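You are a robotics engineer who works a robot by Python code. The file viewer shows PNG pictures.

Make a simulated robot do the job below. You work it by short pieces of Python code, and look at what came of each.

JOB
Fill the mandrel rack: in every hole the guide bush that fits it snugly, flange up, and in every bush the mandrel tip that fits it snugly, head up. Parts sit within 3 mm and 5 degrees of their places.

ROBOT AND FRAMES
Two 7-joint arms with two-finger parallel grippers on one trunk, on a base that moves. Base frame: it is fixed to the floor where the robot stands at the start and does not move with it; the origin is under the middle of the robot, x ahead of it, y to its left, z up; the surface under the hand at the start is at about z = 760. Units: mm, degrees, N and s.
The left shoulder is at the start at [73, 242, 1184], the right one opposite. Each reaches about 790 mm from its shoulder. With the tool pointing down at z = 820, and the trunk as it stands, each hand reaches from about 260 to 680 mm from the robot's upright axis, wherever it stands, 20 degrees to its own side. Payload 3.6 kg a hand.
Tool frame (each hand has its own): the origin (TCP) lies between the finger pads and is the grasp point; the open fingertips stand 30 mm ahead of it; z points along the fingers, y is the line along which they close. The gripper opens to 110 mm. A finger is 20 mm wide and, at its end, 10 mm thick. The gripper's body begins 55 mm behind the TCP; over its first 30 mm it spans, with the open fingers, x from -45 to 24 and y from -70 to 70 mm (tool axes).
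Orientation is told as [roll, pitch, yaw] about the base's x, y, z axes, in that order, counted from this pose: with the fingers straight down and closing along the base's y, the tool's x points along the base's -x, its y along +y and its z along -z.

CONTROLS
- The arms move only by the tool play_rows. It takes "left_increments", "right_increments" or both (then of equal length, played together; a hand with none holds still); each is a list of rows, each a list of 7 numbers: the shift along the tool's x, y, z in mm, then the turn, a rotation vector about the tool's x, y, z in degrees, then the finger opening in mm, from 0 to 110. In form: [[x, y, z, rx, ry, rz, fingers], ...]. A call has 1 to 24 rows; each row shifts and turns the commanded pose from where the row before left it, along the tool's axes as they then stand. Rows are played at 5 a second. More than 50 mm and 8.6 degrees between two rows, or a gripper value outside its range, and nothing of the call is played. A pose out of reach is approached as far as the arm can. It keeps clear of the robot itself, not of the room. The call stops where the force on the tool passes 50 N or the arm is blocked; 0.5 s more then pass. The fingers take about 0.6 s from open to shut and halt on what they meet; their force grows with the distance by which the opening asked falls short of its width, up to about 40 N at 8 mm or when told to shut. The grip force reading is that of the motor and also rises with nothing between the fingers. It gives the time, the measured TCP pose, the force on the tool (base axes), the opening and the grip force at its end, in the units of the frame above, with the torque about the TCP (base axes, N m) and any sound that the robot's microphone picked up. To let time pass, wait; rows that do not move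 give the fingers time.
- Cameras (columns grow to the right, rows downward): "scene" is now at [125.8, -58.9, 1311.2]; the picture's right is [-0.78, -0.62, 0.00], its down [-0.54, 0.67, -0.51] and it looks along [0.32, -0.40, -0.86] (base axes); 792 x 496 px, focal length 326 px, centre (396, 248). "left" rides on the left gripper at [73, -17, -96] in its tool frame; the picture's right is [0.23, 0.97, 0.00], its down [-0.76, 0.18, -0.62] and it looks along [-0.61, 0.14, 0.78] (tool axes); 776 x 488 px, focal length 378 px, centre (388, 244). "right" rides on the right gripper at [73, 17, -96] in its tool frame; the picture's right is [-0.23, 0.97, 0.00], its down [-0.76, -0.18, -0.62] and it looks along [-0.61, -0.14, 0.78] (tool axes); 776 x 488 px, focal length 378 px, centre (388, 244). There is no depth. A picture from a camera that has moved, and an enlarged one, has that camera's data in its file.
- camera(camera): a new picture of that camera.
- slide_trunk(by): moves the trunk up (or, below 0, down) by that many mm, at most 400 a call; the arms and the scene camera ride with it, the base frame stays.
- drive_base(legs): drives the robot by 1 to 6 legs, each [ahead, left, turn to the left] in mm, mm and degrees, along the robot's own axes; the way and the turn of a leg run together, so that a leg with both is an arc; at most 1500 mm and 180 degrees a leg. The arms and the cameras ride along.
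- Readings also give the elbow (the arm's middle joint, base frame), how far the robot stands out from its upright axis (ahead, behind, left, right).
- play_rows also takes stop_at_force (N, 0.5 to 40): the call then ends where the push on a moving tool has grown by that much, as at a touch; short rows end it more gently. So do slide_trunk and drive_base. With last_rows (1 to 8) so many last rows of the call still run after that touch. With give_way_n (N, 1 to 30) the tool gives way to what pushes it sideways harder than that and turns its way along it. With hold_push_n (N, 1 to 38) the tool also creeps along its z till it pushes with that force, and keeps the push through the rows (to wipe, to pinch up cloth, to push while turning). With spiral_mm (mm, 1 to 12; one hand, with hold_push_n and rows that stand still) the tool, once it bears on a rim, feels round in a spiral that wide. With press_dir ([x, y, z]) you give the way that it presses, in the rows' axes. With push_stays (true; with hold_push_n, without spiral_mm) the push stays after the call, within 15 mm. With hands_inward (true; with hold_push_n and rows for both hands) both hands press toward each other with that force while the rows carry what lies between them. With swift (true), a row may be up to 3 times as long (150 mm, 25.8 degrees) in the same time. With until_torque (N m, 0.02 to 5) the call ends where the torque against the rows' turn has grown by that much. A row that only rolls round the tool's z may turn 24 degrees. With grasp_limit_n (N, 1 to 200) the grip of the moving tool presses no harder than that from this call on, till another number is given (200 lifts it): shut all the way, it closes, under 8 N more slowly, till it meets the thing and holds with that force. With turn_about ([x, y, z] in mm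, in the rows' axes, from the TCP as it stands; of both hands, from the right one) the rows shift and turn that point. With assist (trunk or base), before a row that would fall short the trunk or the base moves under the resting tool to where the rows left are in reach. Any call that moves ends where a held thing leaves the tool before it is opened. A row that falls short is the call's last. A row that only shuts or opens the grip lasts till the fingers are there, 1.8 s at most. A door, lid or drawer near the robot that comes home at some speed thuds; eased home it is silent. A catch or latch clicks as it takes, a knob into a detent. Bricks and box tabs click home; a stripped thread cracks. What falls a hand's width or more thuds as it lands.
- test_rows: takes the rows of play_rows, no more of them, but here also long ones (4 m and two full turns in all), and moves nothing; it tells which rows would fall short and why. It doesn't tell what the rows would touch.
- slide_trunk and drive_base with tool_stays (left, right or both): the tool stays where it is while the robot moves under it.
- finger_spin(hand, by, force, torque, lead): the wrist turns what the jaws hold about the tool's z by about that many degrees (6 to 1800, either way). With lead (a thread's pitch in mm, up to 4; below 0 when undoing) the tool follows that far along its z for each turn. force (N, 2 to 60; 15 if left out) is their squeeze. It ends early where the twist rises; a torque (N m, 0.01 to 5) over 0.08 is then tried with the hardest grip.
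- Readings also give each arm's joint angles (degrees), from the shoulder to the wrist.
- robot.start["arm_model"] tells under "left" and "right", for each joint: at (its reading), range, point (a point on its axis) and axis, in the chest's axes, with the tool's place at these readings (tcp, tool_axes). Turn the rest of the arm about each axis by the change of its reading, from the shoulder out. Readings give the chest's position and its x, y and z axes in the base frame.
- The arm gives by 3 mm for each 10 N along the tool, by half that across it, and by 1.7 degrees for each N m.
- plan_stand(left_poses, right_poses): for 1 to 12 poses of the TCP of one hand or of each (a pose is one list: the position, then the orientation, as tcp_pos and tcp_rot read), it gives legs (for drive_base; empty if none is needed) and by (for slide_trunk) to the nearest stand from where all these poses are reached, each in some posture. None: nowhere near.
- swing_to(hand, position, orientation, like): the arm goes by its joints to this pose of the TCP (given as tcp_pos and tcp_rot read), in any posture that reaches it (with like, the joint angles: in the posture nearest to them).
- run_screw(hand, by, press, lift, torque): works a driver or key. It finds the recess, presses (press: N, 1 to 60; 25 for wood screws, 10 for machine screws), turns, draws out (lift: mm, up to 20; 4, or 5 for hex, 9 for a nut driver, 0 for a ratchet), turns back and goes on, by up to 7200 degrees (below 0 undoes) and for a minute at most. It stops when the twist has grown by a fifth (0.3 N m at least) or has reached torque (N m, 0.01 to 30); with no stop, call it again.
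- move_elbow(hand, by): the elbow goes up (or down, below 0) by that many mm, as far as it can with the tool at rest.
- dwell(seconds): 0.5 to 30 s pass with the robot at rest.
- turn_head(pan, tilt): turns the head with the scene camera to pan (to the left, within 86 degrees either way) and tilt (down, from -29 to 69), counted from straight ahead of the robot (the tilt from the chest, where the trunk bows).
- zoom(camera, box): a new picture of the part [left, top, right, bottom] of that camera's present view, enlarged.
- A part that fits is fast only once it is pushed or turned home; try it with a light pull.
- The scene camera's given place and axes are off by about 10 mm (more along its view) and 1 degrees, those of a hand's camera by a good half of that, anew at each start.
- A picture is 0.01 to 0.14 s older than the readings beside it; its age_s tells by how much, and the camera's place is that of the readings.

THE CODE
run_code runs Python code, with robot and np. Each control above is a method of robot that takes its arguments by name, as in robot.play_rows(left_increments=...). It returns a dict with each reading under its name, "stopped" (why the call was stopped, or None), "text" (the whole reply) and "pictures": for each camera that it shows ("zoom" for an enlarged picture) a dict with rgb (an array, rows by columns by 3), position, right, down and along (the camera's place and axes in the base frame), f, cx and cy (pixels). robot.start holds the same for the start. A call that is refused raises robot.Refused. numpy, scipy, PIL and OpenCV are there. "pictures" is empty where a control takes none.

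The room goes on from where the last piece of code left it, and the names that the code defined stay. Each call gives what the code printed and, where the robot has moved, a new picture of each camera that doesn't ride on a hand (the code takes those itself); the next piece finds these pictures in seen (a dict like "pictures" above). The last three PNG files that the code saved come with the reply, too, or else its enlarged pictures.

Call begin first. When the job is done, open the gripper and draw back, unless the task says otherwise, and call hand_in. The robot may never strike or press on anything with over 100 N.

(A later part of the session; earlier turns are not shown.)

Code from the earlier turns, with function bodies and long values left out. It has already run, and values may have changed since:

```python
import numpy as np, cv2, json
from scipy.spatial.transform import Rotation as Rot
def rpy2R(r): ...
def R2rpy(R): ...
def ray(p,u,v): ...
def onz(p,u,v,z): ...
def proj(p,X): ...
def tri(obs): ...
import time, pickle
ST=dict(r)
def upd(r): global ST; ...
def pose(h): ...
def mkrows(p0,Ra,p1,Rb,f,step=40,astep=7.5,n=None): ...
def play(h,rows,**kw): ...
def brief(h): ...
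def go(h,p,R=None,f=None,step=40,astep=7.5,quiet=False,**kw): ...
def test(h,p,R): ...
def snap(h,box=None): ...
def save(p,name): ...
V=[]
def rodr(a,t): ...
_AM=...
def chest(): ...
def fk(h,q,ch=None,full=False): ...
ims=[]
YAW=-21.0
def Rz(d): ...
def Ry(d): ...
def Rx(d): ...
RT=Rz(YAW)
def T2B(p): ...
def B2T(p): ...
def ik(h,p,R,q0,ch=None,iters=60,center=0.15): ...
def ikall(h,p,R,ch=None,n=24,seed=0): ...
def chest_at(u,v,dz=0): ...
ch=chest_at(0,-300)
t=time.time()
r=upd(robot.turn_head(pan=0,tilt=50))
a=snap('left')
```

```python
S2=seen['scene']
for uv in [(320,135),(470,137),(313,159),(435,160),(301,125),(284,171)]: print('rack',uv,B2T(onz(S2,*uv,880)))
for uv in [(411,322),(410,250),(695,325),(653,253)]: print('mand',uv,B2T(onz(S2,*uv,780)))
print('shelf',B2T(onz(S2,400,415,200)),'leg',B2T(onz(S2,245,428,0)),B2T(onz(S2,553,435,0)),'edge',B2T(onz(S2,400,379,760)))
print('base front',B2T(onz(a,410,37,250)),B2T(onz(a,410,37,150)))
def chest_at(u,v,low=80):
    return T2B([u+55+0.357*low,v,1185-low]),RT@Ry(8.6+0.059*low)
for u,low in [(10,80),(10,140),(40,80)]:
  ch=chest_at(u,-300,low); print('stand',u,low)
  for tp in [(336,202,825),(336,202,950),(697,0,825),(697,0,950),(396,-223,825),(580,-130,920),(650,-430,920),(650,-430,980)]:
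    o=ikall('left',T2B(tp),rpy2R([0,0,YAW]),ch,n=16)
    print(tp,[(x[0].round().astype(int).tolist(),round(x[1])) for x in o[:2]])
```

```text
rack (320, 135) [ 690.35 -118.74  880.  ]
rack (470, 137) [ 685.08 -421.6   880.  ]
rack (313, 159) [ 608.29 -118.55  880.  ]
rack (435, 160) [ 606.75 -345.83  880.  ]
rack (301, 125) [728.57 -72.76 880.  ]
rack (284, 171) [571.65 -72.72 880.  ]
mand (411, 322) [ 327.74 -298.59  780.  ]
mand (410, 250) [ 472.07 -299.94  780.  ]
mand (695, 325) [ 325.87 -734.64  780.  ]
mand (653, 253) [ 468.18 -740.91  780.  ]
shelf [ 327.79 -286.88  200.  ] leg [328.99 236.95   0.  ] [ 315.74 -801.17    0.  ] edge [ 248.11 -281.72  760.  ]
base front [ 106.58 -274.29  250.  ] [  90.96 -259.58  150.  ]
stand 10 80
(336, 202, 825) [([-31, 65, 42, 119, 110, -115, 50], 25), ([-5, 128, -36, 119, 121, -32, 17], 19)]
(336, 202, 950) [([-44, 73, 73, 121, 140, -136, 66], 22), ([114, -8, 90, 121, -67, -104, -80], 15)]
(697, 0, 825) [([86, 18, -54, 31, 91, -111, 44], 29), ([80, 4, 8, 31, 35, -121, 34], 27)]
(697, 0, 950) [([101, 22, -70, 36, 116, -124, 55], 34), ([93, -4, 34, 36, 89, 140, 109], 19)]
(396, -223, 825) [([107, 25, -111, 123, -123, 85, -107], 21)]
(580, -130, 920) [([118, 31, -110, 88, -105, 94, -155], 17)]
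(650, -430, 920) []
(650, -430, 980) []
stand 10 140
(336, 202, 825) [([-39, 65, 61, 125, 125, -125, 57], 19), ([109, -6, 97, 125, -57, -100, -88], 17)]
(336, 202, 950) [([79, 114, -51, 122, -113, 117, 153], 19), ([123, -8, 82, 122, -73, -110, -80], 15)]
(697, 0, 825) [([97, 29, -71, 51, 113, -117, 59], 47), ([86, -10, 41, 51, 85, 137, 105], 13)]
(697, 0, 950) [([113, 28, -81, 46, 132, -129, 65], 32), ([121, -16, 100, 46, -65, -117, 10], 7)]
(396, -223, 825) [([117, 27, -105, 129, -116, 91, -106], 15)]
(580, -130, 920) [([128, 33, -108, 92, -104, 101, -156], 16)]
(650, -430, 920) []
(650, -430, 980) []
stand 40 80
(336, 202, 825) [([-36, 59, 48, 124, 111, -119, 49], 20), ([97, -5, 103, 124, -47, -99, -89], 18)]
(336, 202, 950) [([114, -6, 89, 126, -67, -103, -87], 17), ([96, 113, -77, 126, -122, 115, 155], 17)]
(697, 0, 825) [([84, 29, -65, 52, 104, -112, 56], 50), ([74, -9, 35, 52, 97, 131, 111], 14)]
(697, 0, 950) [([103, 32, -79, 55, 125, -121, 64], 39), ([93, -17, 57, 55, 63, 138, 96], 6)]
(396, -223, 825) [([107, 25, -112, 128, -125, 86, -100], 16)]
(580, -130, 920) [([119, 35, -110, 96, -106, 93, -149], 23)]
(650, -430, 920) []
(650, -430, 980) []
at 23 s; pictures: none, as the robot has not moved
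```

```python
p,_=pose('right');print(B2T(p))
print(test('right',p,[0,0,YAW+115]))
r=go('right',p,[0,0,YAW+115])
b=snap('right');save(b,'b')
```

```text
[ 256.7  -712.53 1037.  ]
every row is in reach
right p=[ -16.3 -755.8 1037.1] rot=[ 0.  -0.2 94.2] F=[-0.1  0.   0.4] T=[-0.02 -0.02  0.01] gap=110.0 gf=0.0 q=[  82.6   90.5  -43.8  120.2  162.  -145.6  -24.2] elb=[-283.5 -781.7 1115.4] err 1.5 mm 0.3 deg
at 27 s; pictures: scene, b.png
```

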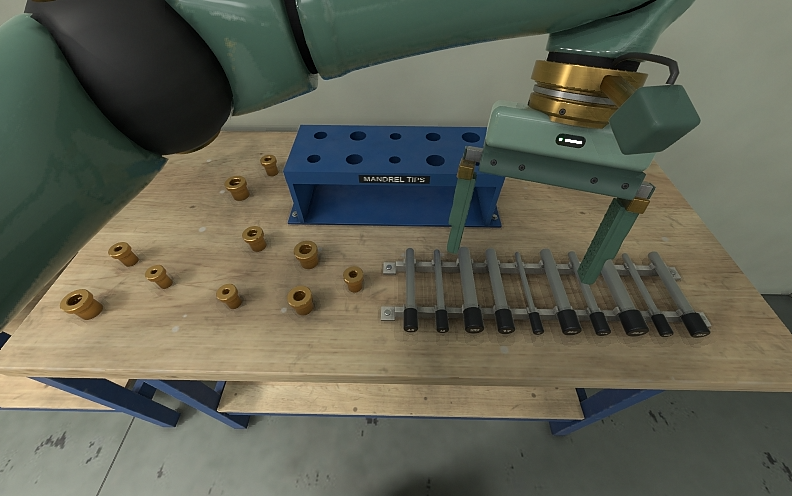

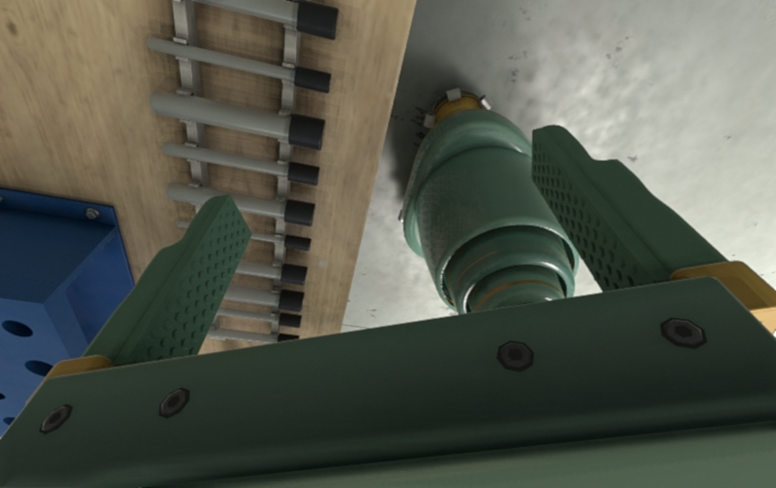

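```python
def onv(p,u,v,vv):
    d=B2T(ray(p,u,v));o=B2T(p['position']);return o+d*(vv-o[1])/d[1]
for uv in [(405,235),(420,200),(430,255),(445,300),(458,305)]: print(uv,onv(b,*uv,-278))
go('right',pose('right')[0]+[0,0,60],[0,0,YAW])
r=upd(robot.drive_base(legs=[[120,0,0]])); print(r['text'])
print(B2T(ST['robot x, y, heading'][:2]+[0]),B2T(ST['chest position']))
```

```text
(405, 235) [ 125.97 -278.    444.22]
(420, 200) [  79.47 -278.    279.02]
(430, 255) [  71.5  -278.    501.53]
(445, 300) [  52.75 -278.    630.92]
(458, 305) [  27.62 -278.    639.02]
right p=[ -15.4 -757.  1097.4] rot=[  0.1   0.2 -21.3] F=[0.3 0.7 1.9] T=[-0.04  0.02 -0.02] gap=110.0 gf=0.0 q=[ 27.3 131.3  -7.7 113.5 161.4 -99.9  44. ] elb=[-295.7 -695.5 1305.2] err 1.5 mm 0.4 deg 
clock: 34.0
left_tcp_pos: [229.2, -511.7, 1014.1]
left_tcp_rot: [0.5, 19.5, -36.2]
left_ft_force: [0.2, -0.8, 0.5]
left_wrist_torque: [0.03, 0.0, -0.03]
left_finger_gap: 109.9
left_grip_force: 0.1
left_joint angles: [111.7, -13.2, -82.4, 69.8, 163.6, -133.2, 121.3]
left_elbow: [324.2, -266.9, 1151.0]
right_tcp_pos: [90.9, -798.7, 1097.8]
right_tcp_rot: [0.1, 0.2, -21.2]
right_ft_force: [-0.7, -0.7, 1.0]
right_wrist_torque: [-0.02, 0.04, 0.02]
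right_finger_gap: 110.0
right_grip_force: 0.1
right_joint angles: [27.2, 131.3, -7.7, 113.5, 161.4, -99.9, 43.8]
right_elbow: [-190.8, -737.1, 1306.9]
trunk travel left (down, up): [-219.0, 544.0]
robot x, y, heading: [-94.9, -259.0, -20.7]
stands out: [516.0, 318.0, 306.0, 551.0]
chest position: [-17.3, -290.6, 1106.3]
chest axes: [[0.9103, -0.3448, -0.2293], [0.3543, 0.9351, 0.0002], [0.2143, -0.0814, 0.9734]]
head pan, tilt: [0.1, 50.1]
[   4.22 -275.81    0.  ] [  87.99 -277.5  1106.3 ]
at 34 s; pictures: scene
```

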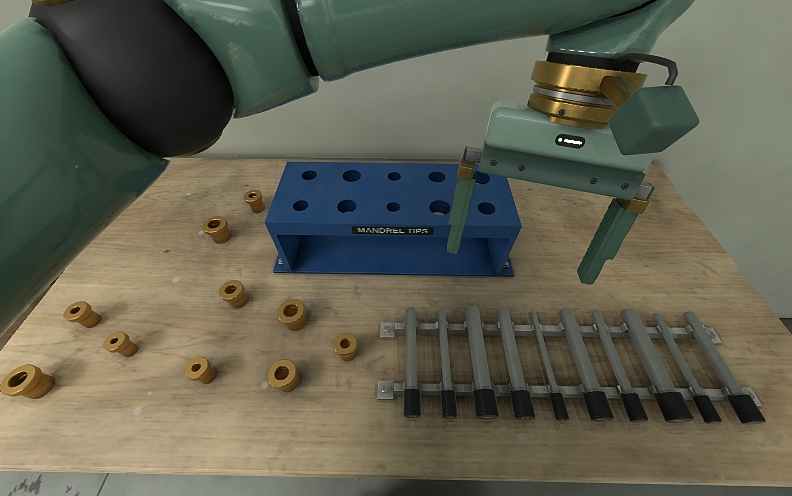

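```python
SEEDS={'left':[[95,25,-75,60,115,-115,60],[60,50,-50,80,110,-100,60],[110,28,-110,100,-110,90,-130],[20,80,-10,100,110,-70,40],[90,-5,60,70,0,-100,0],[-10,100,10,110,120,-70,30]]}
SEEDS['right']=[list(s) for s in SEEDS['left']]
def iks(h,p,R,ch=None,extra=8,show=False):
    m=_AM[h];out=[];rs=np.random.RandomState(1)
    seeds=[ST[h+'_joint angles']]+SEEDS[h]+[rs.uniform(m['rg'][:,0],m['rg'][:,1]) for _ in range(extra)]
    for s in seeds:
      for d7 in (0,):
        s2=np.array(s,float)
        # pre-align joint 7
        for k in range(2):
            q,err,mg,el=ik(h,np.array(p,float),R,s2,ch)
            if err<2 or abs(q[6])<171: break
            s2=q.copy();s2[6]=-np.sign(q[6])*150
        if err<2 and not any(np.abs(q-o[0]).max()<15 for o in out): out.append((q,mg,el))
    out=sorted(out,key=lambda o:-o[1])
    if show:
        for o in out: print('  ',o[0].round(),round(o[1]),B2T(o[2]).round())
    return out
for tp,rp in [((480,-50,1000),[0,20,YAW]),((600,-200,1000),[0,0,YAW]),((400,100,950),[0,30,YAW]),((610,-270,1000),[0,30,YAW])]:
    print(tp); iks('left',T2B(tp),rpy2R(rp),show=True)
print(test('left',T2B((480,-50,1020)),[0,20,YAW]))
```

```text
(480, -50, 1000)
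   [ -43.  142.   55.   96.  -85.  110. -171.] 1 [ 331.  137. 1235.]
   [ 128.   42. -110.   96.  -98.  121. -171.] 1 [ 339.  152. 1196.]
   [ 125.   42. -107.   96.  164. -123.   94.] 0 [ 340.  154. 1188.]
(600, -200, 1000)
   [ 112.   14.  -87.   69.  137. -120.   96.] 27 [ 411.   16. 1149.]
   [ 123.   13. -107.   69. -100.  104. -161.] 11 [ 401.   10. 1199.]
(400, 100, 950)
   [ 121.   68. -110.  105. -121.  141.  163.] 9 [ 245.  243. 1136.]
   [ -29.  125.   28.  105.  162. -112.   64.] 2 [ 252.  213. 1225.]
   [-26. 129.  21. 105. -84. 106. 171.] 1 [ 256.  200. 1244.]
(610, -270, 1000)
left hand would fall short: row 3, 5, 7, 8 (row 3: joint 5 at its end (1 is at the shoulder); short by 31.0 mm and 1.0 degrees; the last pose is in reach with the trunk moved by 50.0 mm; with assist the robot looks for a place from which the rows are in reach)
at 34 s; pictures: scene
```

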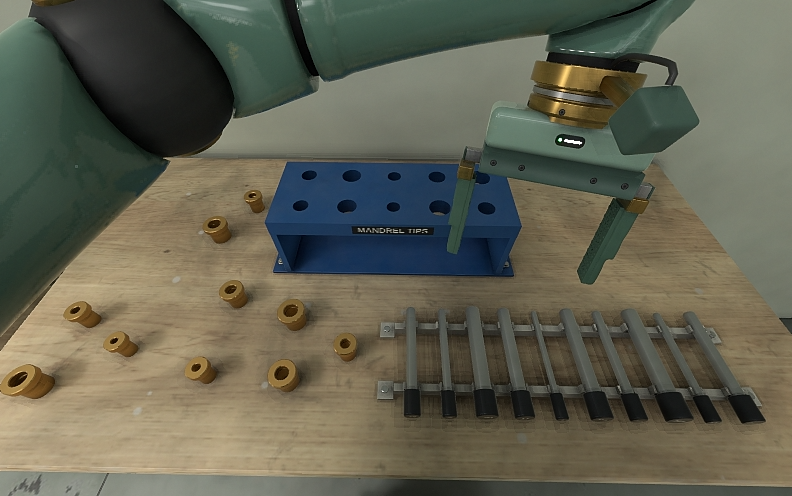

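```python
r=upd(robot.slide_trunk(by=80)); print(brief('left'))
def tgo(h,tp,rp=None,f=None,**kw):
    p=T2B(tp)
    R=pose(h)[1] if rp is None else (RT@rpy2R(rp) if np.shape(rp)==(3,) else rp)
    t=test(h,p,R)
    if 'every row' not in t:
        print('NOT moved',tp,rp,t[:400]);return None
    return go(h,p,R,f,**kw)
CAL=[]
for tp,rp in [((450,-250,1030),[0,0,0]),((450,-80,980),[0,0,0]),((450,-80,930),[0,15,0]),((400,-100,930),[0,10,40]),((420,50,930),[0,10,0]),((450,100,930),[0,0,-50])]:
    r=tgo('left',tp,rp)
    if r is not None:
        robot.dwell(seconds=0.5); upd(robot.dwell(seconds=0.5))
        CAL.append(snap('left'))
def mosaic(L,name,cols=2,scale=1):
    ims=[x['rgb'] if isinstance(x,dict) else x for x in L]
    while len(ims)%cols: ims.append(np.zeros_like(ims[0]))
    M=np.vstack([np.hstack(ims[i:i+cols]) for i in range(0,len(ims),cols)])
    if scale!=1: M=cv2.resize(M,None,fx=scale,fy=scale,interpolation=cv2.INTER_AREA)
    save(M,name)
mosaic(CAL,'cal')
```

```text
left p=[ 229.2 -512.1 1093.1] rot=[  0.5  19.8 -36.3] F=[-0.2 -0.4  0.4] T=[-0.02 -0.01 -0.01] gap=109.9 gf=0.1 q=[ 104.4  -15.3  -79.6   61.5  163.9 -141.3  121.4] elb=[ 287.7 -269.2 1217.6]
left p=[ 330.2 -392.4 1026.9] rot=[ -0.2  -0.5 -21. ] F=[-0.9 -0.1  0. ] T=[0.01 0.04 0.02] gap=109.9 gf=0.0 q=[  91.    16.4  -75.   100.5  131.9 -130.3  129.3] elb=[ 365.  -112.8 1152.6] err 3.9 mm 0.5 deg 
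left p=[ 389.3 -236.6  981.8] rot=[  0.1  -0.1 -21. ] F=[-0.3 -0.9  0.7] T=[ 0.    0.02 -0.03] gap=109.9 gf=0.1 q=[  78.    44.   -66.4  114.4  127.8 -131.2  113.6] elb=[ 346.2   42.8 1107.3] err 2.9 mm 0.1 deg 
left p=[ 392.5 -237.1  930.7] rot=[  0.   15.3 -20.9] F=[ 0.2  0.1 -0.3] T=[0.01 0.04 0.03] gap=109.9 gf=0.0 q=[  75.6   39.5  -71.3   99.5  134.8 -132.2  106.7] elb=[ 346.7   19.2 1089.9] err 1.7 mm 0.3 deg 
left p=[ 338.4 -236.6  927.7] rot=[ 0.1  9.9 19.5] F=[-0.3 -0.3 -0.2] T=[ 0.02  0.02 -0.01] gap=109.9 gf=0.1 q=[  72.7   47.2  -71.9  118.4  121.6 -114.9  146.7] elb=[ 332.2   60.3 1091.4] err 2.4 mm 0.5 deg 
left p=[ 410.6 -103.7  934. ] rot=[ -0.1  10.  -21.1] F=[ 0.  -0.4  0.2] T=[-0.01  0.    0.01] gap=109.9 gf=0.1 q=[  66.7   62.2  -61.7  110.3  128.5 -126.9   89.7] elb=[ 293.2  133.7 1105.2] err 4.0 mm 0.1 deg 
left p=[456.6 -67.2 928.6] rot=[  0.2   0.1 -71.4] F=[ 0.8  0.6 -0.3] T=[ 0.03 -0.02  0.05] gap=109.9 gf=0.0 q=[  52.    64.   -43.5  107.4  114.9 -121.9   25.4] elb=[ 268.7  152.9 1085.7] err 1.7 mm 0.5 deg
at 51 s; pictures: scene, cal.png
```

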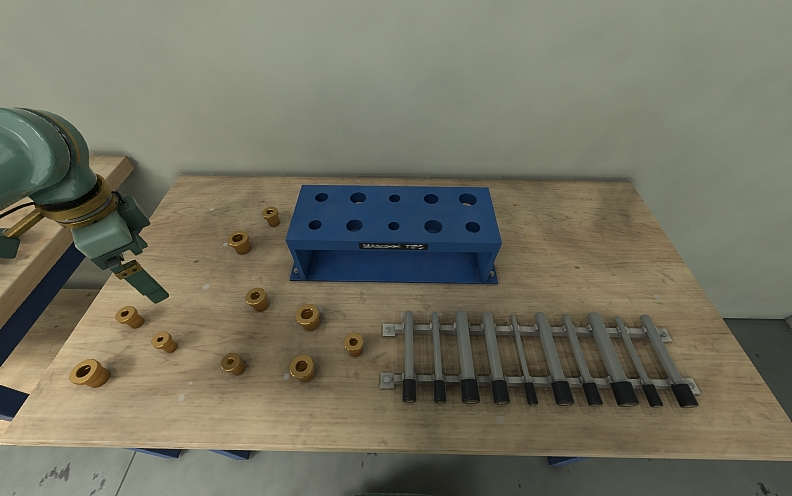

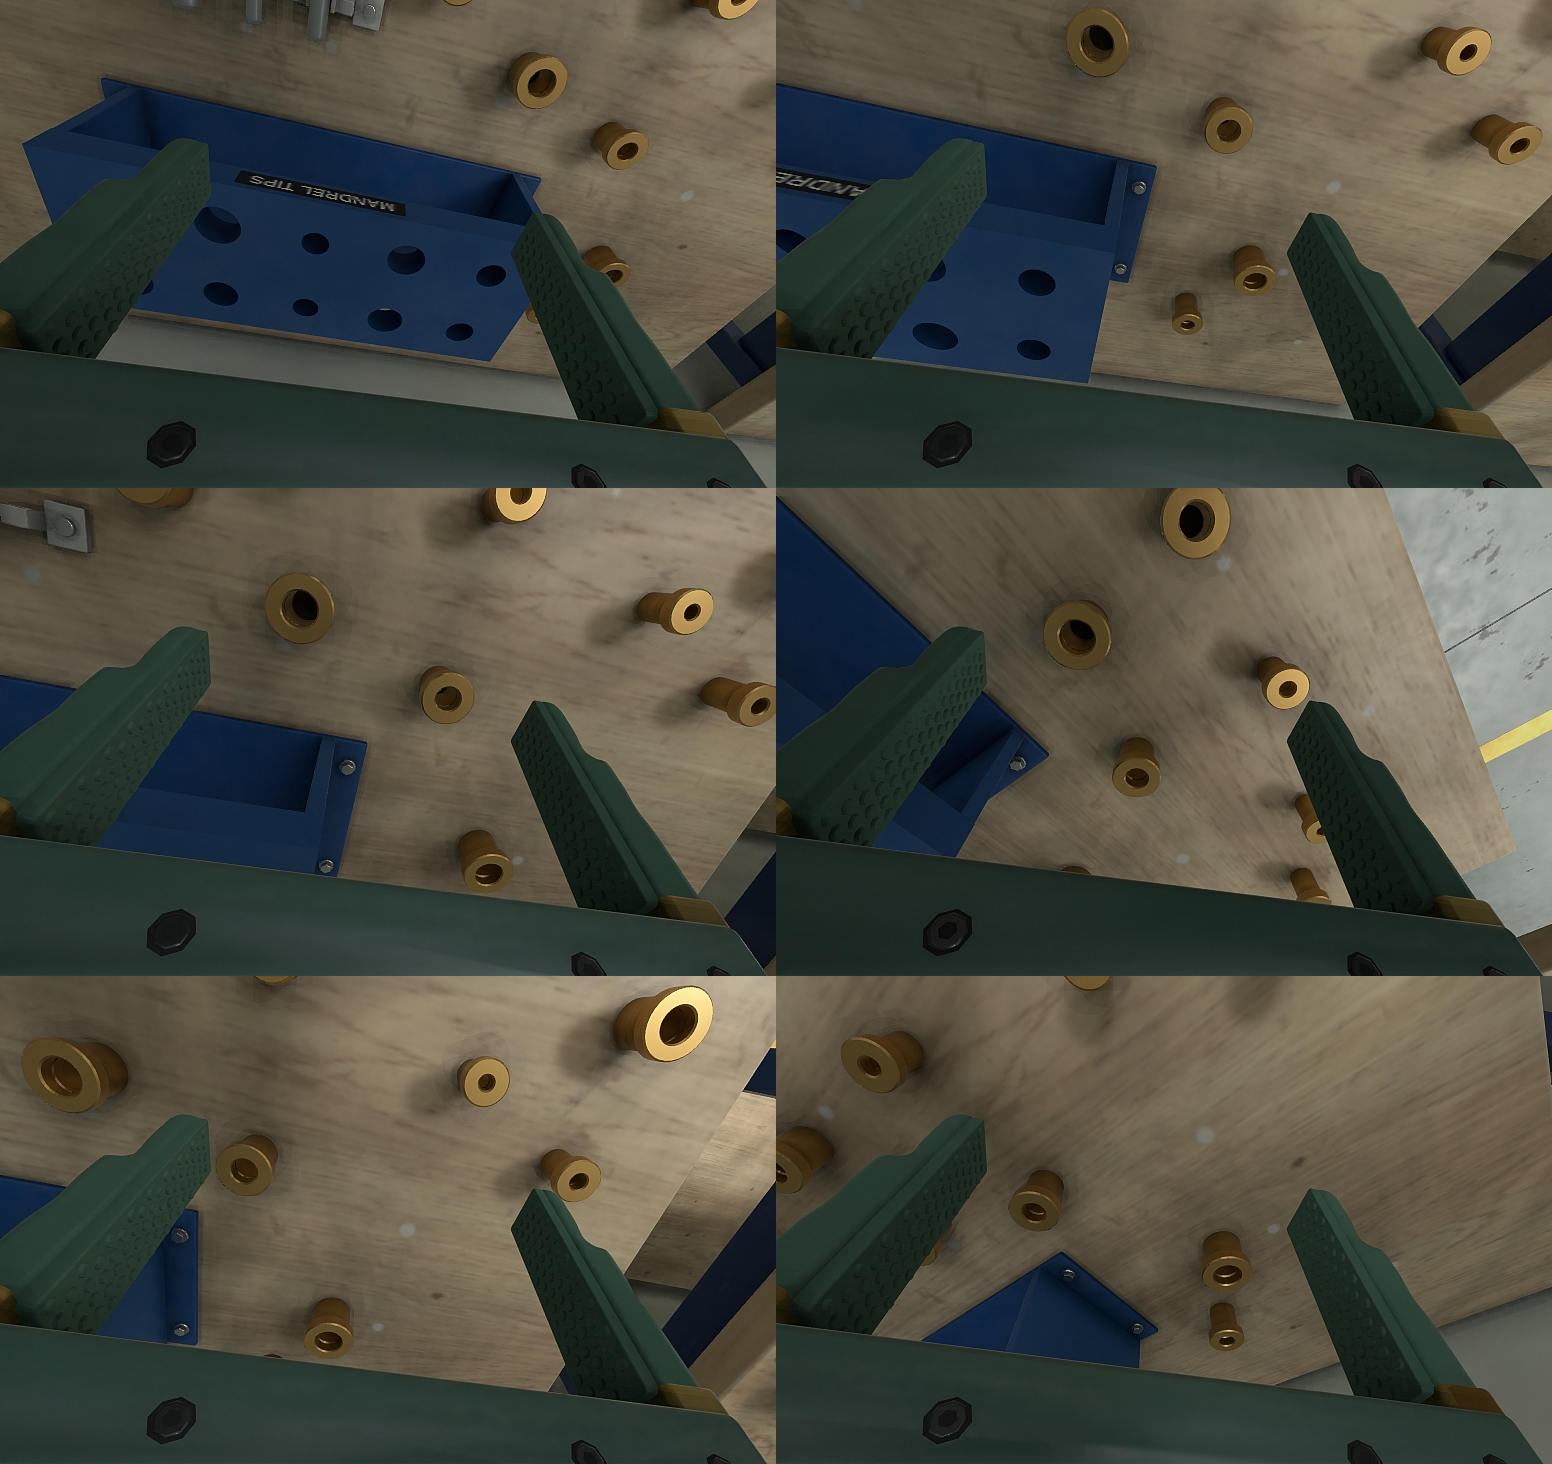

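```python
from scipy.optimize import least_squares
CC={'left':np.zeros(6),'right':np.zeros(6),'scene':np.zeros(6)}
def cam(p,c=None):
    if c is None: c=CC[p.get('hand','scene')]
    Rc=np.array([p['right'],p['down'],p['along']],float).T
    U,_,Vt=np.linalg.svd(Rc);Rc=U@Vt
    return np.array(p['position'],float)+Rc@c[:3], Rc@Rot.from_rotvec(c[3:6],degrees=True).as_matrix()
PO=0.5  # pixel-centre offset: array index + PO = picture coordinate
def cproj(p,X,c=None):
    o,Rc=cam(p,c);d=(np.array(X,float)-o)@Rc
    return np.stack([p['cx']-PO+p['f']*d[...,0]/d[...,2],p['cy']-PO+p['f']*d[...,1]/d[...,2]],-1)
def crays(p,uv,c=None):
    o,Rc=cam(p,c);uv=np.array(uv,float)
    d=np.stack([(uv[...,0]+PO-p['cx'])/p['f'],(uv[...,1]+PO-p['cy'])/p['f'],np.ones(uv.shape[:-1])],-1)@Rc.T
    return o,d
def conz(p,uv,z,c=None):
    o,d=crays(p,uv,c);return o+d*((z-o[2])/d[...,2])[...,None]
def ortho(p,z,u0,u1,v0,v1,res,img=None):
    # rows: u falling, cols: v falling (as seen from the robot)
    us=u1-(np.arange(int((u1-u0)/res))+.5)*res; vs=v1-(np.arange(int((v1-v0)/res))+.5)*res
    X=np.stack(list(np.meshgrid(us,vs,indexing='ij'))+[np.full((len(us),len(vs)),float(z))],-1)@RT.T
    uv=cproj(p,X).astype(np.float32)
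    return cv2.remap(p['rgb'] if img is None else img,uv[...,0],uv[...,1],cv2.INTER_CUBIC if img is None else cv2.INTER_NEAREST),X,uv
def woodmask(p):
    im=cv2.GaussianBlur(p['rgb'],(0,0),1.5).astype(float);r,g,b=im[...,0],im[...,1],im[...,2]
    m=(r>g*1.05)&(b>r*0.55)&(b<g*0.95)&(r>50)
    return cv2.erode(m.astype(np.uint8),np.ones((9,9),np.uint8))
def hp(im,m):
    g=np.log(im.astype(np.float32).sum(-1)+5);m=m.astype(np.float32)
    lo=cv2.GaussianBlur(g*m,(0,0),8)/(cv2.GaussianBlur(m,(0,0),8)+1e-6)
    return cv2.GaussianBlur((g-lo)*m,(0,0),1.0)
def matchviews(A,B,z=760,box=(255,800,-800,300),res=0.7,W=28,S=24,thr=0.6,grid=30):
    out=[]
    O=[]
    for p in (A,B):
        im,X,uv=ortho(p,z,*box,res);m,_,_=ortho(p,z,*box,res,woodmask(p));O.append((hp(im,m),m,X))
    (ga,ma,X),(gb,mb,_)=O
    H,Wd=ga.shape
    for y in range(W+S,H-W-S,grid):
        for x in range(W+S,Wd-W-S,grid):
            if ma[y-W:y+W+1,x-W:x+W+1].mean()<0.97 or mb[y-W:y+W+1,x-W:x+W+1].mean()<0.9: continue
            rr=cv2.matchTemplate(gb[y-W-S:y+W+S+1,x-W-S:x+W+S+1],ga[y-W:y+W+1,x-W:x+W+1],cv2.TM_CCOEFF_NORMED)
            _,mx,_,(i,j)=cv2.minMaxLoc(rr)
            if mx<thr or i in(0,2*S) or j in (0,2*S): continue
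            Hh=np.array([[rr[j,i+1]-2*mx+rr[j,i-1],(rr[j+1,i+1]+rr[j-1,i-1]-rr[j+1,i-1]-rr[j-1,i+1])/4],[0,rr[j+1,i]-2*mx+rr[j-1,i]]]);Hh[1,0]=Hh[0,1]
            if np.linalg.eigvalsh(-Hh)[0]<0.004: continue
            dd=-np.linalg.solve(Hh,[(rr[j,i+1]-rr[j,i-1])/2,(rr[j+1,i]-rr[j-1,i])/2])
            if np.abs(dd).max()>1.2: continue
            Xa=X[y,x];Xb=Xa+RT@np.array([-(j-S+dd[1])*res,-(i-S+dd[0])*res,0])
            out.append(np.r_[cproj(A,Xa),cproj(B,Xb)])
    return np.array(out).reshape(-1,4)
def calib(views,h,z0=760,S=24):
    M={}
    for i in range(len(views)):
        for j in range(i+1,len(views)):
            m=matchviews(views[i],views[j],z0,S=S)
            if len(m)>=4: M[i,j]=m
    def res(x): return np.concatenate([(conz(views[i],m[:,:2],x[6],x[:6])-conz(views[j],m[:,2:],x[6],x[:6]))[:,:2].ravel() for (i,j),m in M.items()])
    s=least_squares(res,np.r_[CC[h],z0],loss='soft_l1',f_scale=0.3)
    x=s.x
    for (i,j),m in M.items():
        e=(conz(views[i],m[:,:2],x[6],x[:6])-conz(views[j],m[:,2:],x[6],x[:6]))[:,:2]@RT[:2,:2]
        print((i,j),len(m),np.median(e,0),np.median(np.abs(e-np.median(e,0)),0))
    print('x',x)
    return x,M
t=time.time();x,M=calib(CAL,'left');print(time.time()-t)
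```

```text
(0, 1) 70 [-0.51  0.93] [0.12 0.11]
(0, 2) 55 [-0.25 -0.38] [0.17 0.2 ]
(0, 3) 57 [0.   0.58] [0.15 0.19]
(0, 4) 87 [-0.01 -0.1 ] [0.05 0.11]
(0, 5) 40 [0.2  0.14] [0.13 0.07]
(1, 2) 84 [ 0.25 -1.47] [0.14 0.26]
(1, 3) 70 [ 0.51 -0.28] [0.12 0.2 ]
(1, 4) 73 [ 0.42 -0.89] [0.04 0.15]
(1, 5) 84 [ 0.56 -0.74] [0.11 0.1 ]
(2, 3) 69 [0.27 1.06] [0.07 0.12]
(2, 4) 71 [0.16 0.54] [0.13 0.12]
(2, 5) 58 [0.22 0.75] [0.15 0.11]
(3, 4) 64 [-0.08 -0.48] [0.09 0.09]
(4, 5) 105 [0.29 0.25] [0.2  0.14]
x [  4.15  -5.99  12.92   0.55   0.29  -0.29 758.89]
6.181954860687256
at 51 s; pictures: none, as the robot has not moved
```

```python
def settle(t=0.5): return upd(robot.dwell(seconds=t))
for tp,rp in [((470,60,900),[0,-15,-80]),((470,40,920),[20,10,-40]),((480,30,920),[-20,10,-10]),((470,20,890),[0,22,0]),((420,0,900),[0,-15,10]),((430,-20,910),[0,0,60]),((480,-20,960),[0,15,60]),((520,20,1000),[0,15,20])]:
    r=tgo('left',tp,rp)
    if r is not None:
        settle(); CAL.append(snap('left'))
mosaic(CAL[6:],'cal',cols=3,scale=0.66)
```

```text
left p=[ 459.4 -111.6  899.4] rot=[  -0.1  -15.3 -101. ] F=[ 0.1 -0.6  0.4] T=[-0.02 -0.03 -0.01] gap=109.9 gf=0.1 q=[  41.6   56.9  -32.1  102.1  112.6 -111.2  -14.9] elb=[ 260.2  135.  1042.3] err 1.3 mm 0.3 deg 
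left p=[ 452.8 -132.7  921. ] rot=[ 20.2  10.  -61.1] F=[-0.1  0.  -0.1] T=[ 0.03 -0.02  0.02] gap=109.9 gf=0.0 q=[  65.8   50.6  -65.   111.9  108.8 -142.8   65.5] elb=[ 315.6   82.  1076.5] err 1.9 mm 0.2 deg 
left p=[ 458.9 -144.   918.8] rot=[-20.3  10.1 -30.7] F=[-0.3 -0.2 -0.2] T=[-0.03  0.03 -0.02] gap=109.9 gf=0.1 q=[  62.3   52.2  -52.2   88.2  133.6 -123.    65.1] elb=[ 306.5   95.1 1074.9] err 1.2 mm 0.5 deg 
left p=[ 447.  -150.1  890.5] rot=[  0.1  21.8 -21.1] F=[0.2 1.3 0. ] T=[-0.01  0.03  0.01] gap=109.9 gf=0.0 q=[  72.2   45.1  -70.6   84.4  134.8 -134.3   87.6] elb=[ 336.3   49.7 1087.7] err 1.2 mm 0.3 deg 
left p=[ 391.7 -149.7  900.9] rot=[  0.1 -15.3 -10.6] F=[0.9 0.8 0. ] T=[-0.01  0.01  0.  ] gap=109.9 gf=0.0 q=[  53.4   61.8  -59.3  129.1   88.5 -108.6  105.4] elb=[ 274.1  138.6 1072.7] err 1.3 mm 0.5 deg 
left p=[ 394.6 -173.9  907.8] rot=[-0.1  0.3 39. ] F=[ 0.9 -0.5 -0.1] T=[-0.02  0.   -0.05] gap=109.9 gf=0.0 q=[  64.4   54.8  -64.4  117.1  111.1 -117.3  156.2] elb=[ 305.6  101.5 1077.7] err 2.5 mm 0.3 deg 
left p=[ 439.2 -189.8  960.6] rot=[-0.3 15.1 38.7] F=[ 0.2 -0.5  0.6] T=[-0.01  0.02  0.01] gap=109.9 gf=0.0 q=[  72.3   51.7  -60.7   99.6  130.8 -119.3  144.7] elb=[ 323.4   82.4 1101.8] err 2.1 mm 0.4 deg 
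left p=[ 495.1 -167.8 1001.9] rot=[ 0.3 15.5 -1. ] F=[0.5 0.1 0.6] T=[-0.01 -0.01 -0.01] gap=109.9 gf=0.1 q=[  84.2   43.8  -66.3   79.1  146.6 -143.7  112. ] elb=[ 349.    36.2 1135.3] err 3.1 mm 0.6 deg
at 67 s; pictures: scene, cal.png
```

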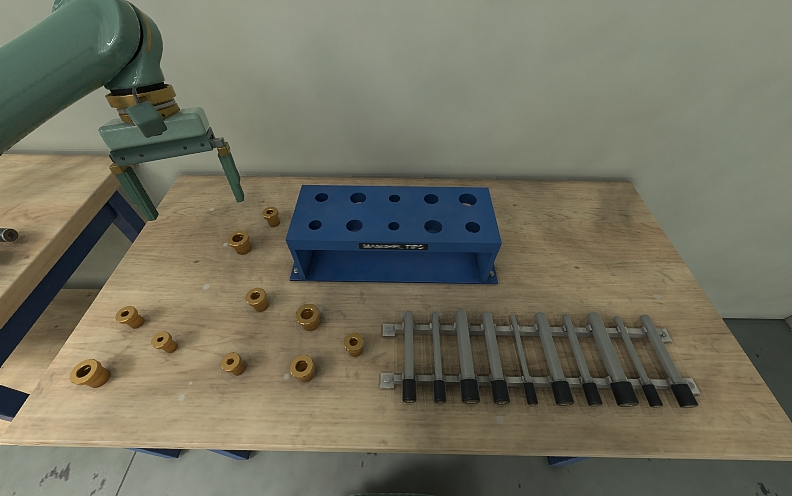

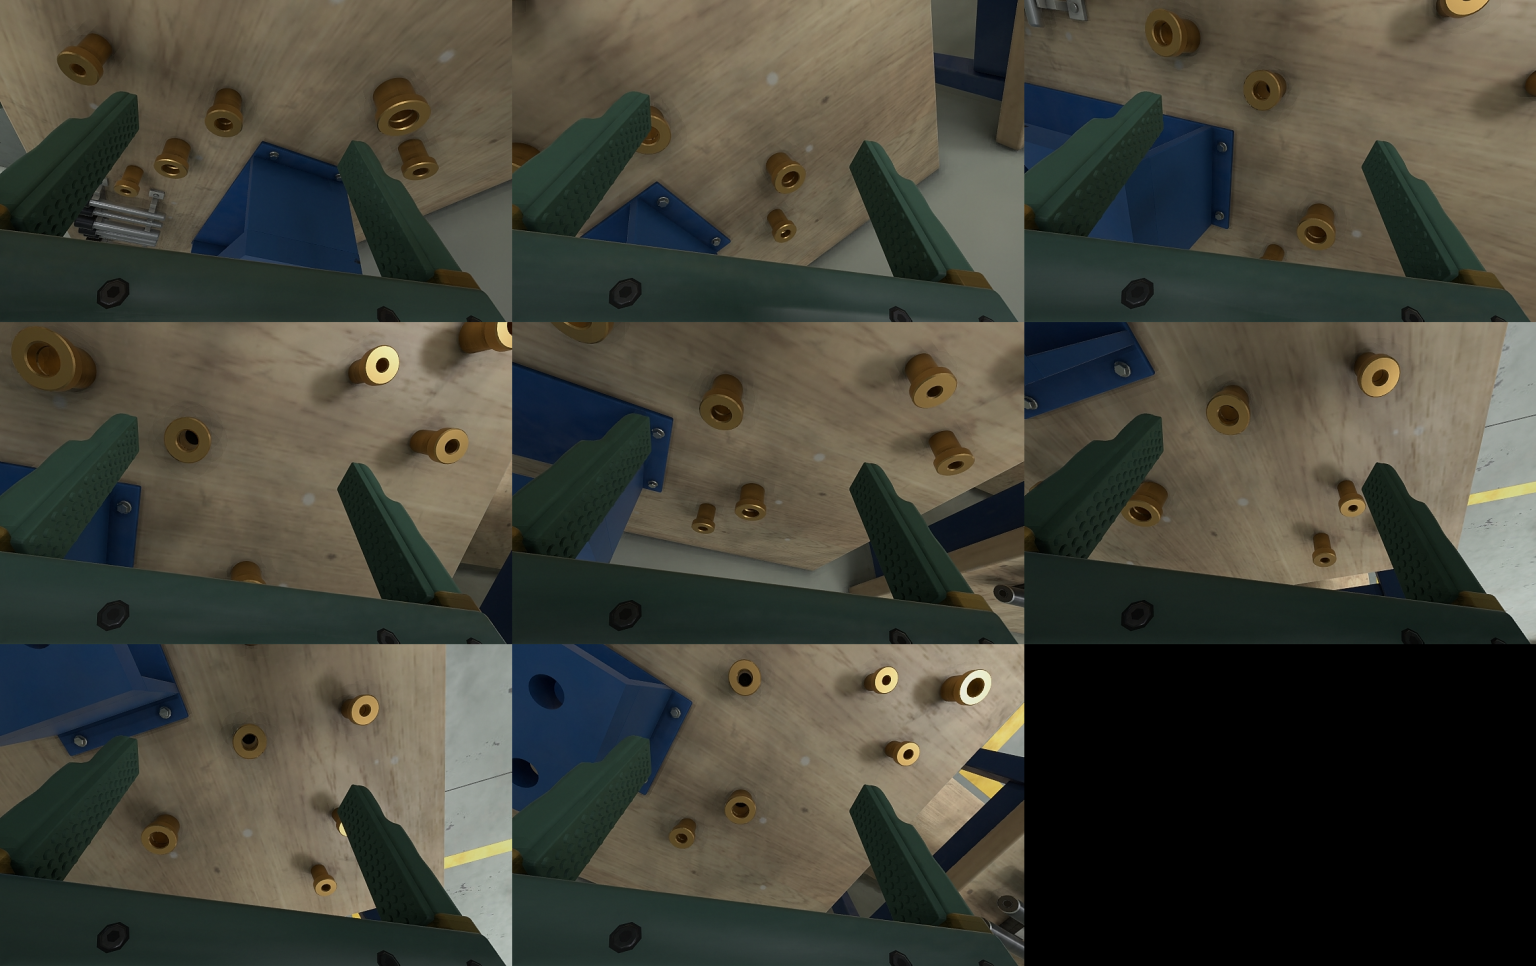

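```python
CC['left']=x[:6].copy()
def allmatch(views,z0=759,S=10):
    M={}
    for i in range(len(views)):
        for j in range(i+1,len(views)):
            m=matchviews(views[i],views[j],z0,S=S,box=(255,800,-800,300),grid=36)
            if len(m)>=4: M[i,j]=m
    return M
M=allmatch(CAL)
print(len(M),sum(len(m) for m in M.values()))
def ba(views,M,c0,z0=759,intr=True,sp=0.35,sr=0.08):
    n=len(views)
    base=[cam(p,np.zeros(6)) for p in views]
    def geo(x):
        G=[]
        for i,p in enumerate(views):
            o,Rc=base[i];o=o+Rc@x[:3];Rc=Rc@Rot.from_rotvec(x[3:6],degrees=True).as_matrix()
            d=x[11+6*i:17+6*i];dR=Rot.from_rotvec(d[3:],degrees=True).as_matrix()
            G.append((p['tp']+d[:3]+dR@(o-p['tp']),dR@Rc))
        return G
    def pts(G,i,uv,x):
        p=views[i];o,Rc=G[i]
        a=(uv+PO-[p['cx']+x[9],p['cy']+x[10]])/(p['f']*(1+x[7]/100));a=a*(1+x[8]/100*(a**2).sum(1))[:,None]
        d=np.c_[a,np.ones(len(a))]@Rc.T;s=(x[6]-o[2])/d[:,2]
        return (o+d*s[:,None])[:,:2],s
    def res(x):
        G=geo(x);r=[]
        for (i,j),m in M.items():
            a,sa=pts(G,i,m[:,:2],x);b,sb=pts(G,j,m[:,2:],x)
            e=((a-b)/((sa+sb)/2/377*0.25)[:,None]).ravel()
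            r.append(np.sign(e)*np.sqrt(2*np.log1p(e**2/2))*0.5)
        r.append((x[11:].reshape(-1,6)/([sp]*3+[sr]*3)).ravel())
        r.append(x[7:11]*(np.array([0.3,0.3,0.2,0.2]) if intr else 1e3))
        return np.concatenate(r)
    s=least_squares(res,np.r_[c0,z0,np.zeros(4+6*n)])
    sd=np.sqrt(np.diag(np.linalg.inv(s.jac.T@s.jac)))
    print('cost',s.cost,'\nx',s.x[:11],'\nsd',sd[:11]);print('view noise',s.x[11:].reshape(-1,6).std(0))
    return s.x
t=time.time();x1=ba(CAL,M,CC['left']);x2=ba(CAL,M,CC['left'],intr=False);print(time.time()-t)
print(x1[11:].reshape(-1,6))
```

```text
91 4094
cost 279.8237772709849 
x [  4.06  -4.16  10.96   0.52   0.31  -0.11 761.08   0.1    0.01   0.04   0.06] 
sd [0.21 0.29 0.5  0.04 0.04 0.05 0.46 0.08 0.04 0.11 0.21]
view noise [0.56 0.41 0.47 0.05 0.07 0.04]
cost 281.28945633875986 
x [  4.06  -4.15  11.25   0.53   0.3   -0.1  761.04   0.     0.     0.    -0.  ] 
sd [0.21 0.29 0.43 0.02 0.04 0.05 0.45 0.   0.   0.   0.  ]
view noise [0.56 0.41 0.48 0.05 0.07 0.05]
11.37015438079834
[[-0.02 -0.38 -0.   -0.06 -0.    0.02]
 [ 0.16  0.43  0.26  0.03  0.03 -0.03]
 [-0.51 -0.   -0.23 -0.04 -0.01 -0.07]
 [ 0.62  0.46 -0.23 -0.07 -0.02 -0.01]
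 [ 0.33  0.11  0.14 -0.01 -0.03  0.03]
 [ 0.73  0.78  0.25 -0.06 -0.13  0.03]
 [-0.28 -0.17 -0.99  0.03 -0.01  0.11]
 [-0.09 -0.04 -0.08  0.05  0.14 -0.01]
 [-0.1  -0.61  0.71 -0.08 -0.02  0.  ]
 [ 0.97 -0.53  0.43 -0.05  0.   -0.01]
 [-0.29 -0.44  0.6   0.06  0.01 -0.01]
 [-0.66  0.53 -0.75  0.06 -0.04  0.08]
 [ 0.34 -0.07  0.32  0.07  0.05  0.  ]
 [-1.2  -0.06 -0.41  0.02  0.13 -0.03]]
at 67 s; pictures: none, as the robot has not moved
```

```python
x2=ba(CAL,M,CC['left'],intr=False,sp=0.6,sr=0.1)
CC['left']=x2[:6].copy(); ZT=x2[6]
_cam0=cam
def cam(p,c=None):
    o,Rc=_cam0(p,c)
    if c is None and 'd' in p:
        d=p['d'];dR=Rot.from_rotvec(d[3:],degrees=True).as_matrix()
        return p['tp']+d[:3]+dR@(o-p['tp']),dR@Rc
    return o,Rc
for i,p in enumerate(CAL): p['d']=x2[11+6*i:17+6*i].copy()
def zoomat(h,X,mm=70,d=None,minw=None):
    p=snap(h);o,Rc=cam(p);dist=(np.array(X)-o)@Rc[:,2]
    c=cproj(p,X)+PO;hh=mm/2*p['f']/dist;H,W=p['rgb'].shape[:2];ww=hh*W/H
    box=[c[0]-ww,c[1]-hh,c[0]+ww,c[1]+hh]
    if box[0]<0: box[2]-=box[0];box[0]=0
    if box[1]<0: box[3]-=box[1];box[1]=0
    if box[2]>W: box[0]-=box[2]-W;box[2]=W
    if box[3]>H: box[1]-=box[3]-H;box[3]=H
    z=snap(h,box)
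    if d is not None: z['d']=d
    return z
p=CAL[-1]
pts=[(353,53),(346,248),(565,57),(700,69)]
Z=[zoomat('left',conz(p,uv,800),70,p['d']) for uv in pts]
print([(z['f'],z['cx'],z['cy']) for z in Z])
mosaic(Z,'z')
```

```text
cost 249.79406191514155 
x [  4.11  -4.13  11.23   0.54   0.29  -0.08 761.06   0.     0.     0.    -0.  ] 
sd [0.33 0.48 0.73 0.03 0.05 0.07 0.76 0.   0.   0.   0.  ]
view noise [0.59 0.43 0.5  0.05 0.06 0.05]
[(1875.5, 557.4, 1202.8), (2285.7, 637.8, 228.9), (1951.6, -532.9, 1220.0), (2020.1, -1288.7, 1189.0)]
at 67 s; pictures: z.png
```

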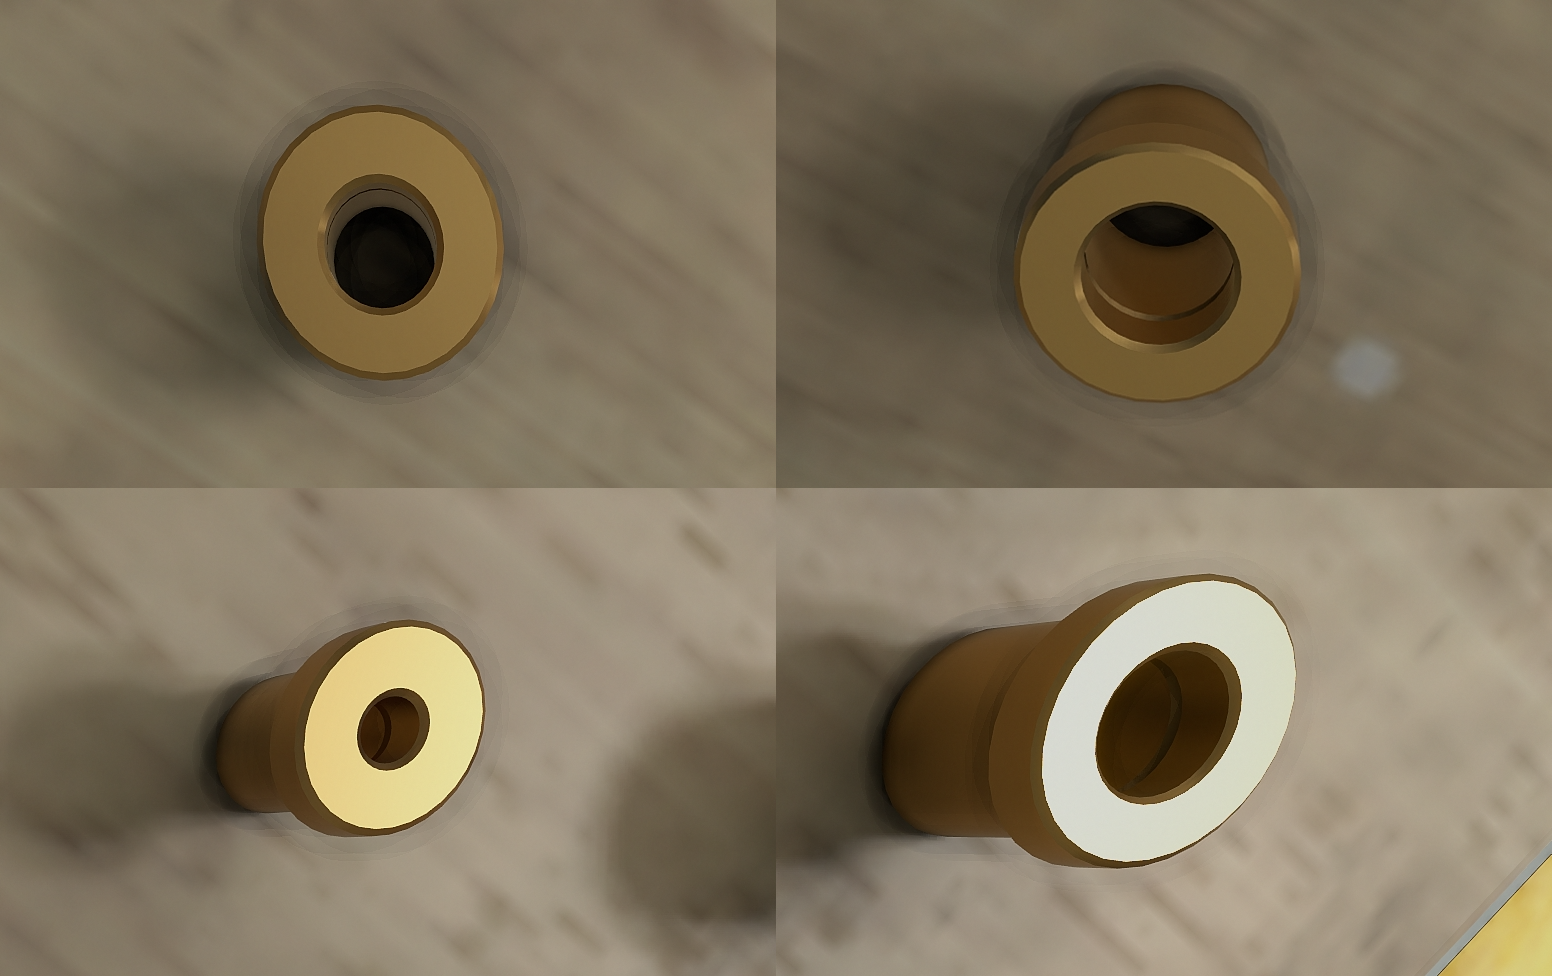

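```python
def ctri(obs):
    A=np.zeros((3,3));b=np.zeros(3)
    for p,uv in obs:
        o,d=crays(p,uv);d=d/np.linalg.norm(d);Mx=np.eye(3)-np.outer(d,d);A+=Mx;b+=Mx@o
    X=np.linalg.solve(A,b);return X,[np.round(cproj(p,X)-uv,1) for p,uv in obs]
uvs=[(544,136),(497,220),(443,158),(334,82),(298,198),(334,325),(280,370),(214,32),(205,133),(115,50)]
B0=np.array([B2T(conz(V[0],uv,802)) for uv in uvs]);print(B0)
m=matchviews(V[0],CAL[-1],ZT,S=24);e=(conz(V[0],m[:,:2],ZT)-conz(CAL[-1],m[:,2:],ZT))@RT;print(len(m),np.median(e,0),e.std(0))
# texture map of the table
BOX=(250,860,-900,320);RES=0.7
def addmap(views):
    global MAPS,MAPW,MAPX
    for p in views:
        im,X,uv=ortho(p,ZT,*BOX,RES);m,_,_=ortho(p,ZT,*BOX,RES,woodmask(p))
        o,Rc=cam(p);d=X-o;dist=np.linalg.norm(d,axis=-1);w=m*((d@Rc[:,2])>0)*(300/dist)**4*(-d[...,2]/dist)**2
        g=hp(im,m)
        if MAPS is None: MAPS=np.zeros_like(g);MAPW=np.zeros_like(g);MAPX=X
        MAPS+=g*w;MAPW+=w
MAPS=None;addmap(CAL)
save(np.clip(128+1200*MAPS/(MAPW+1e-6),0,255).astype(np.uint8),'map')
```

```text
[[ 331.42  204.19  802.  ]
 [ 430.14  191.72  802.  ]
 [ 384.71  109.17  802.  ]
 [ 349.4   -17.28  802.  ]
 [ 468.76  -23.29  802.  ]
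 [ 604.78   52.33  802.  ]
 [ 681.32    5.84  802.  ]
 [ 342.88 -129.69  802.  ]
 [ 432.1  -122.89  802.  ]
 [ 384.61 -208.1   802.  ]]
127 [ 0.67 -1.03  0.  ] [0.1  0.34 0.  ]
at 67 s; pictures: map.png
```

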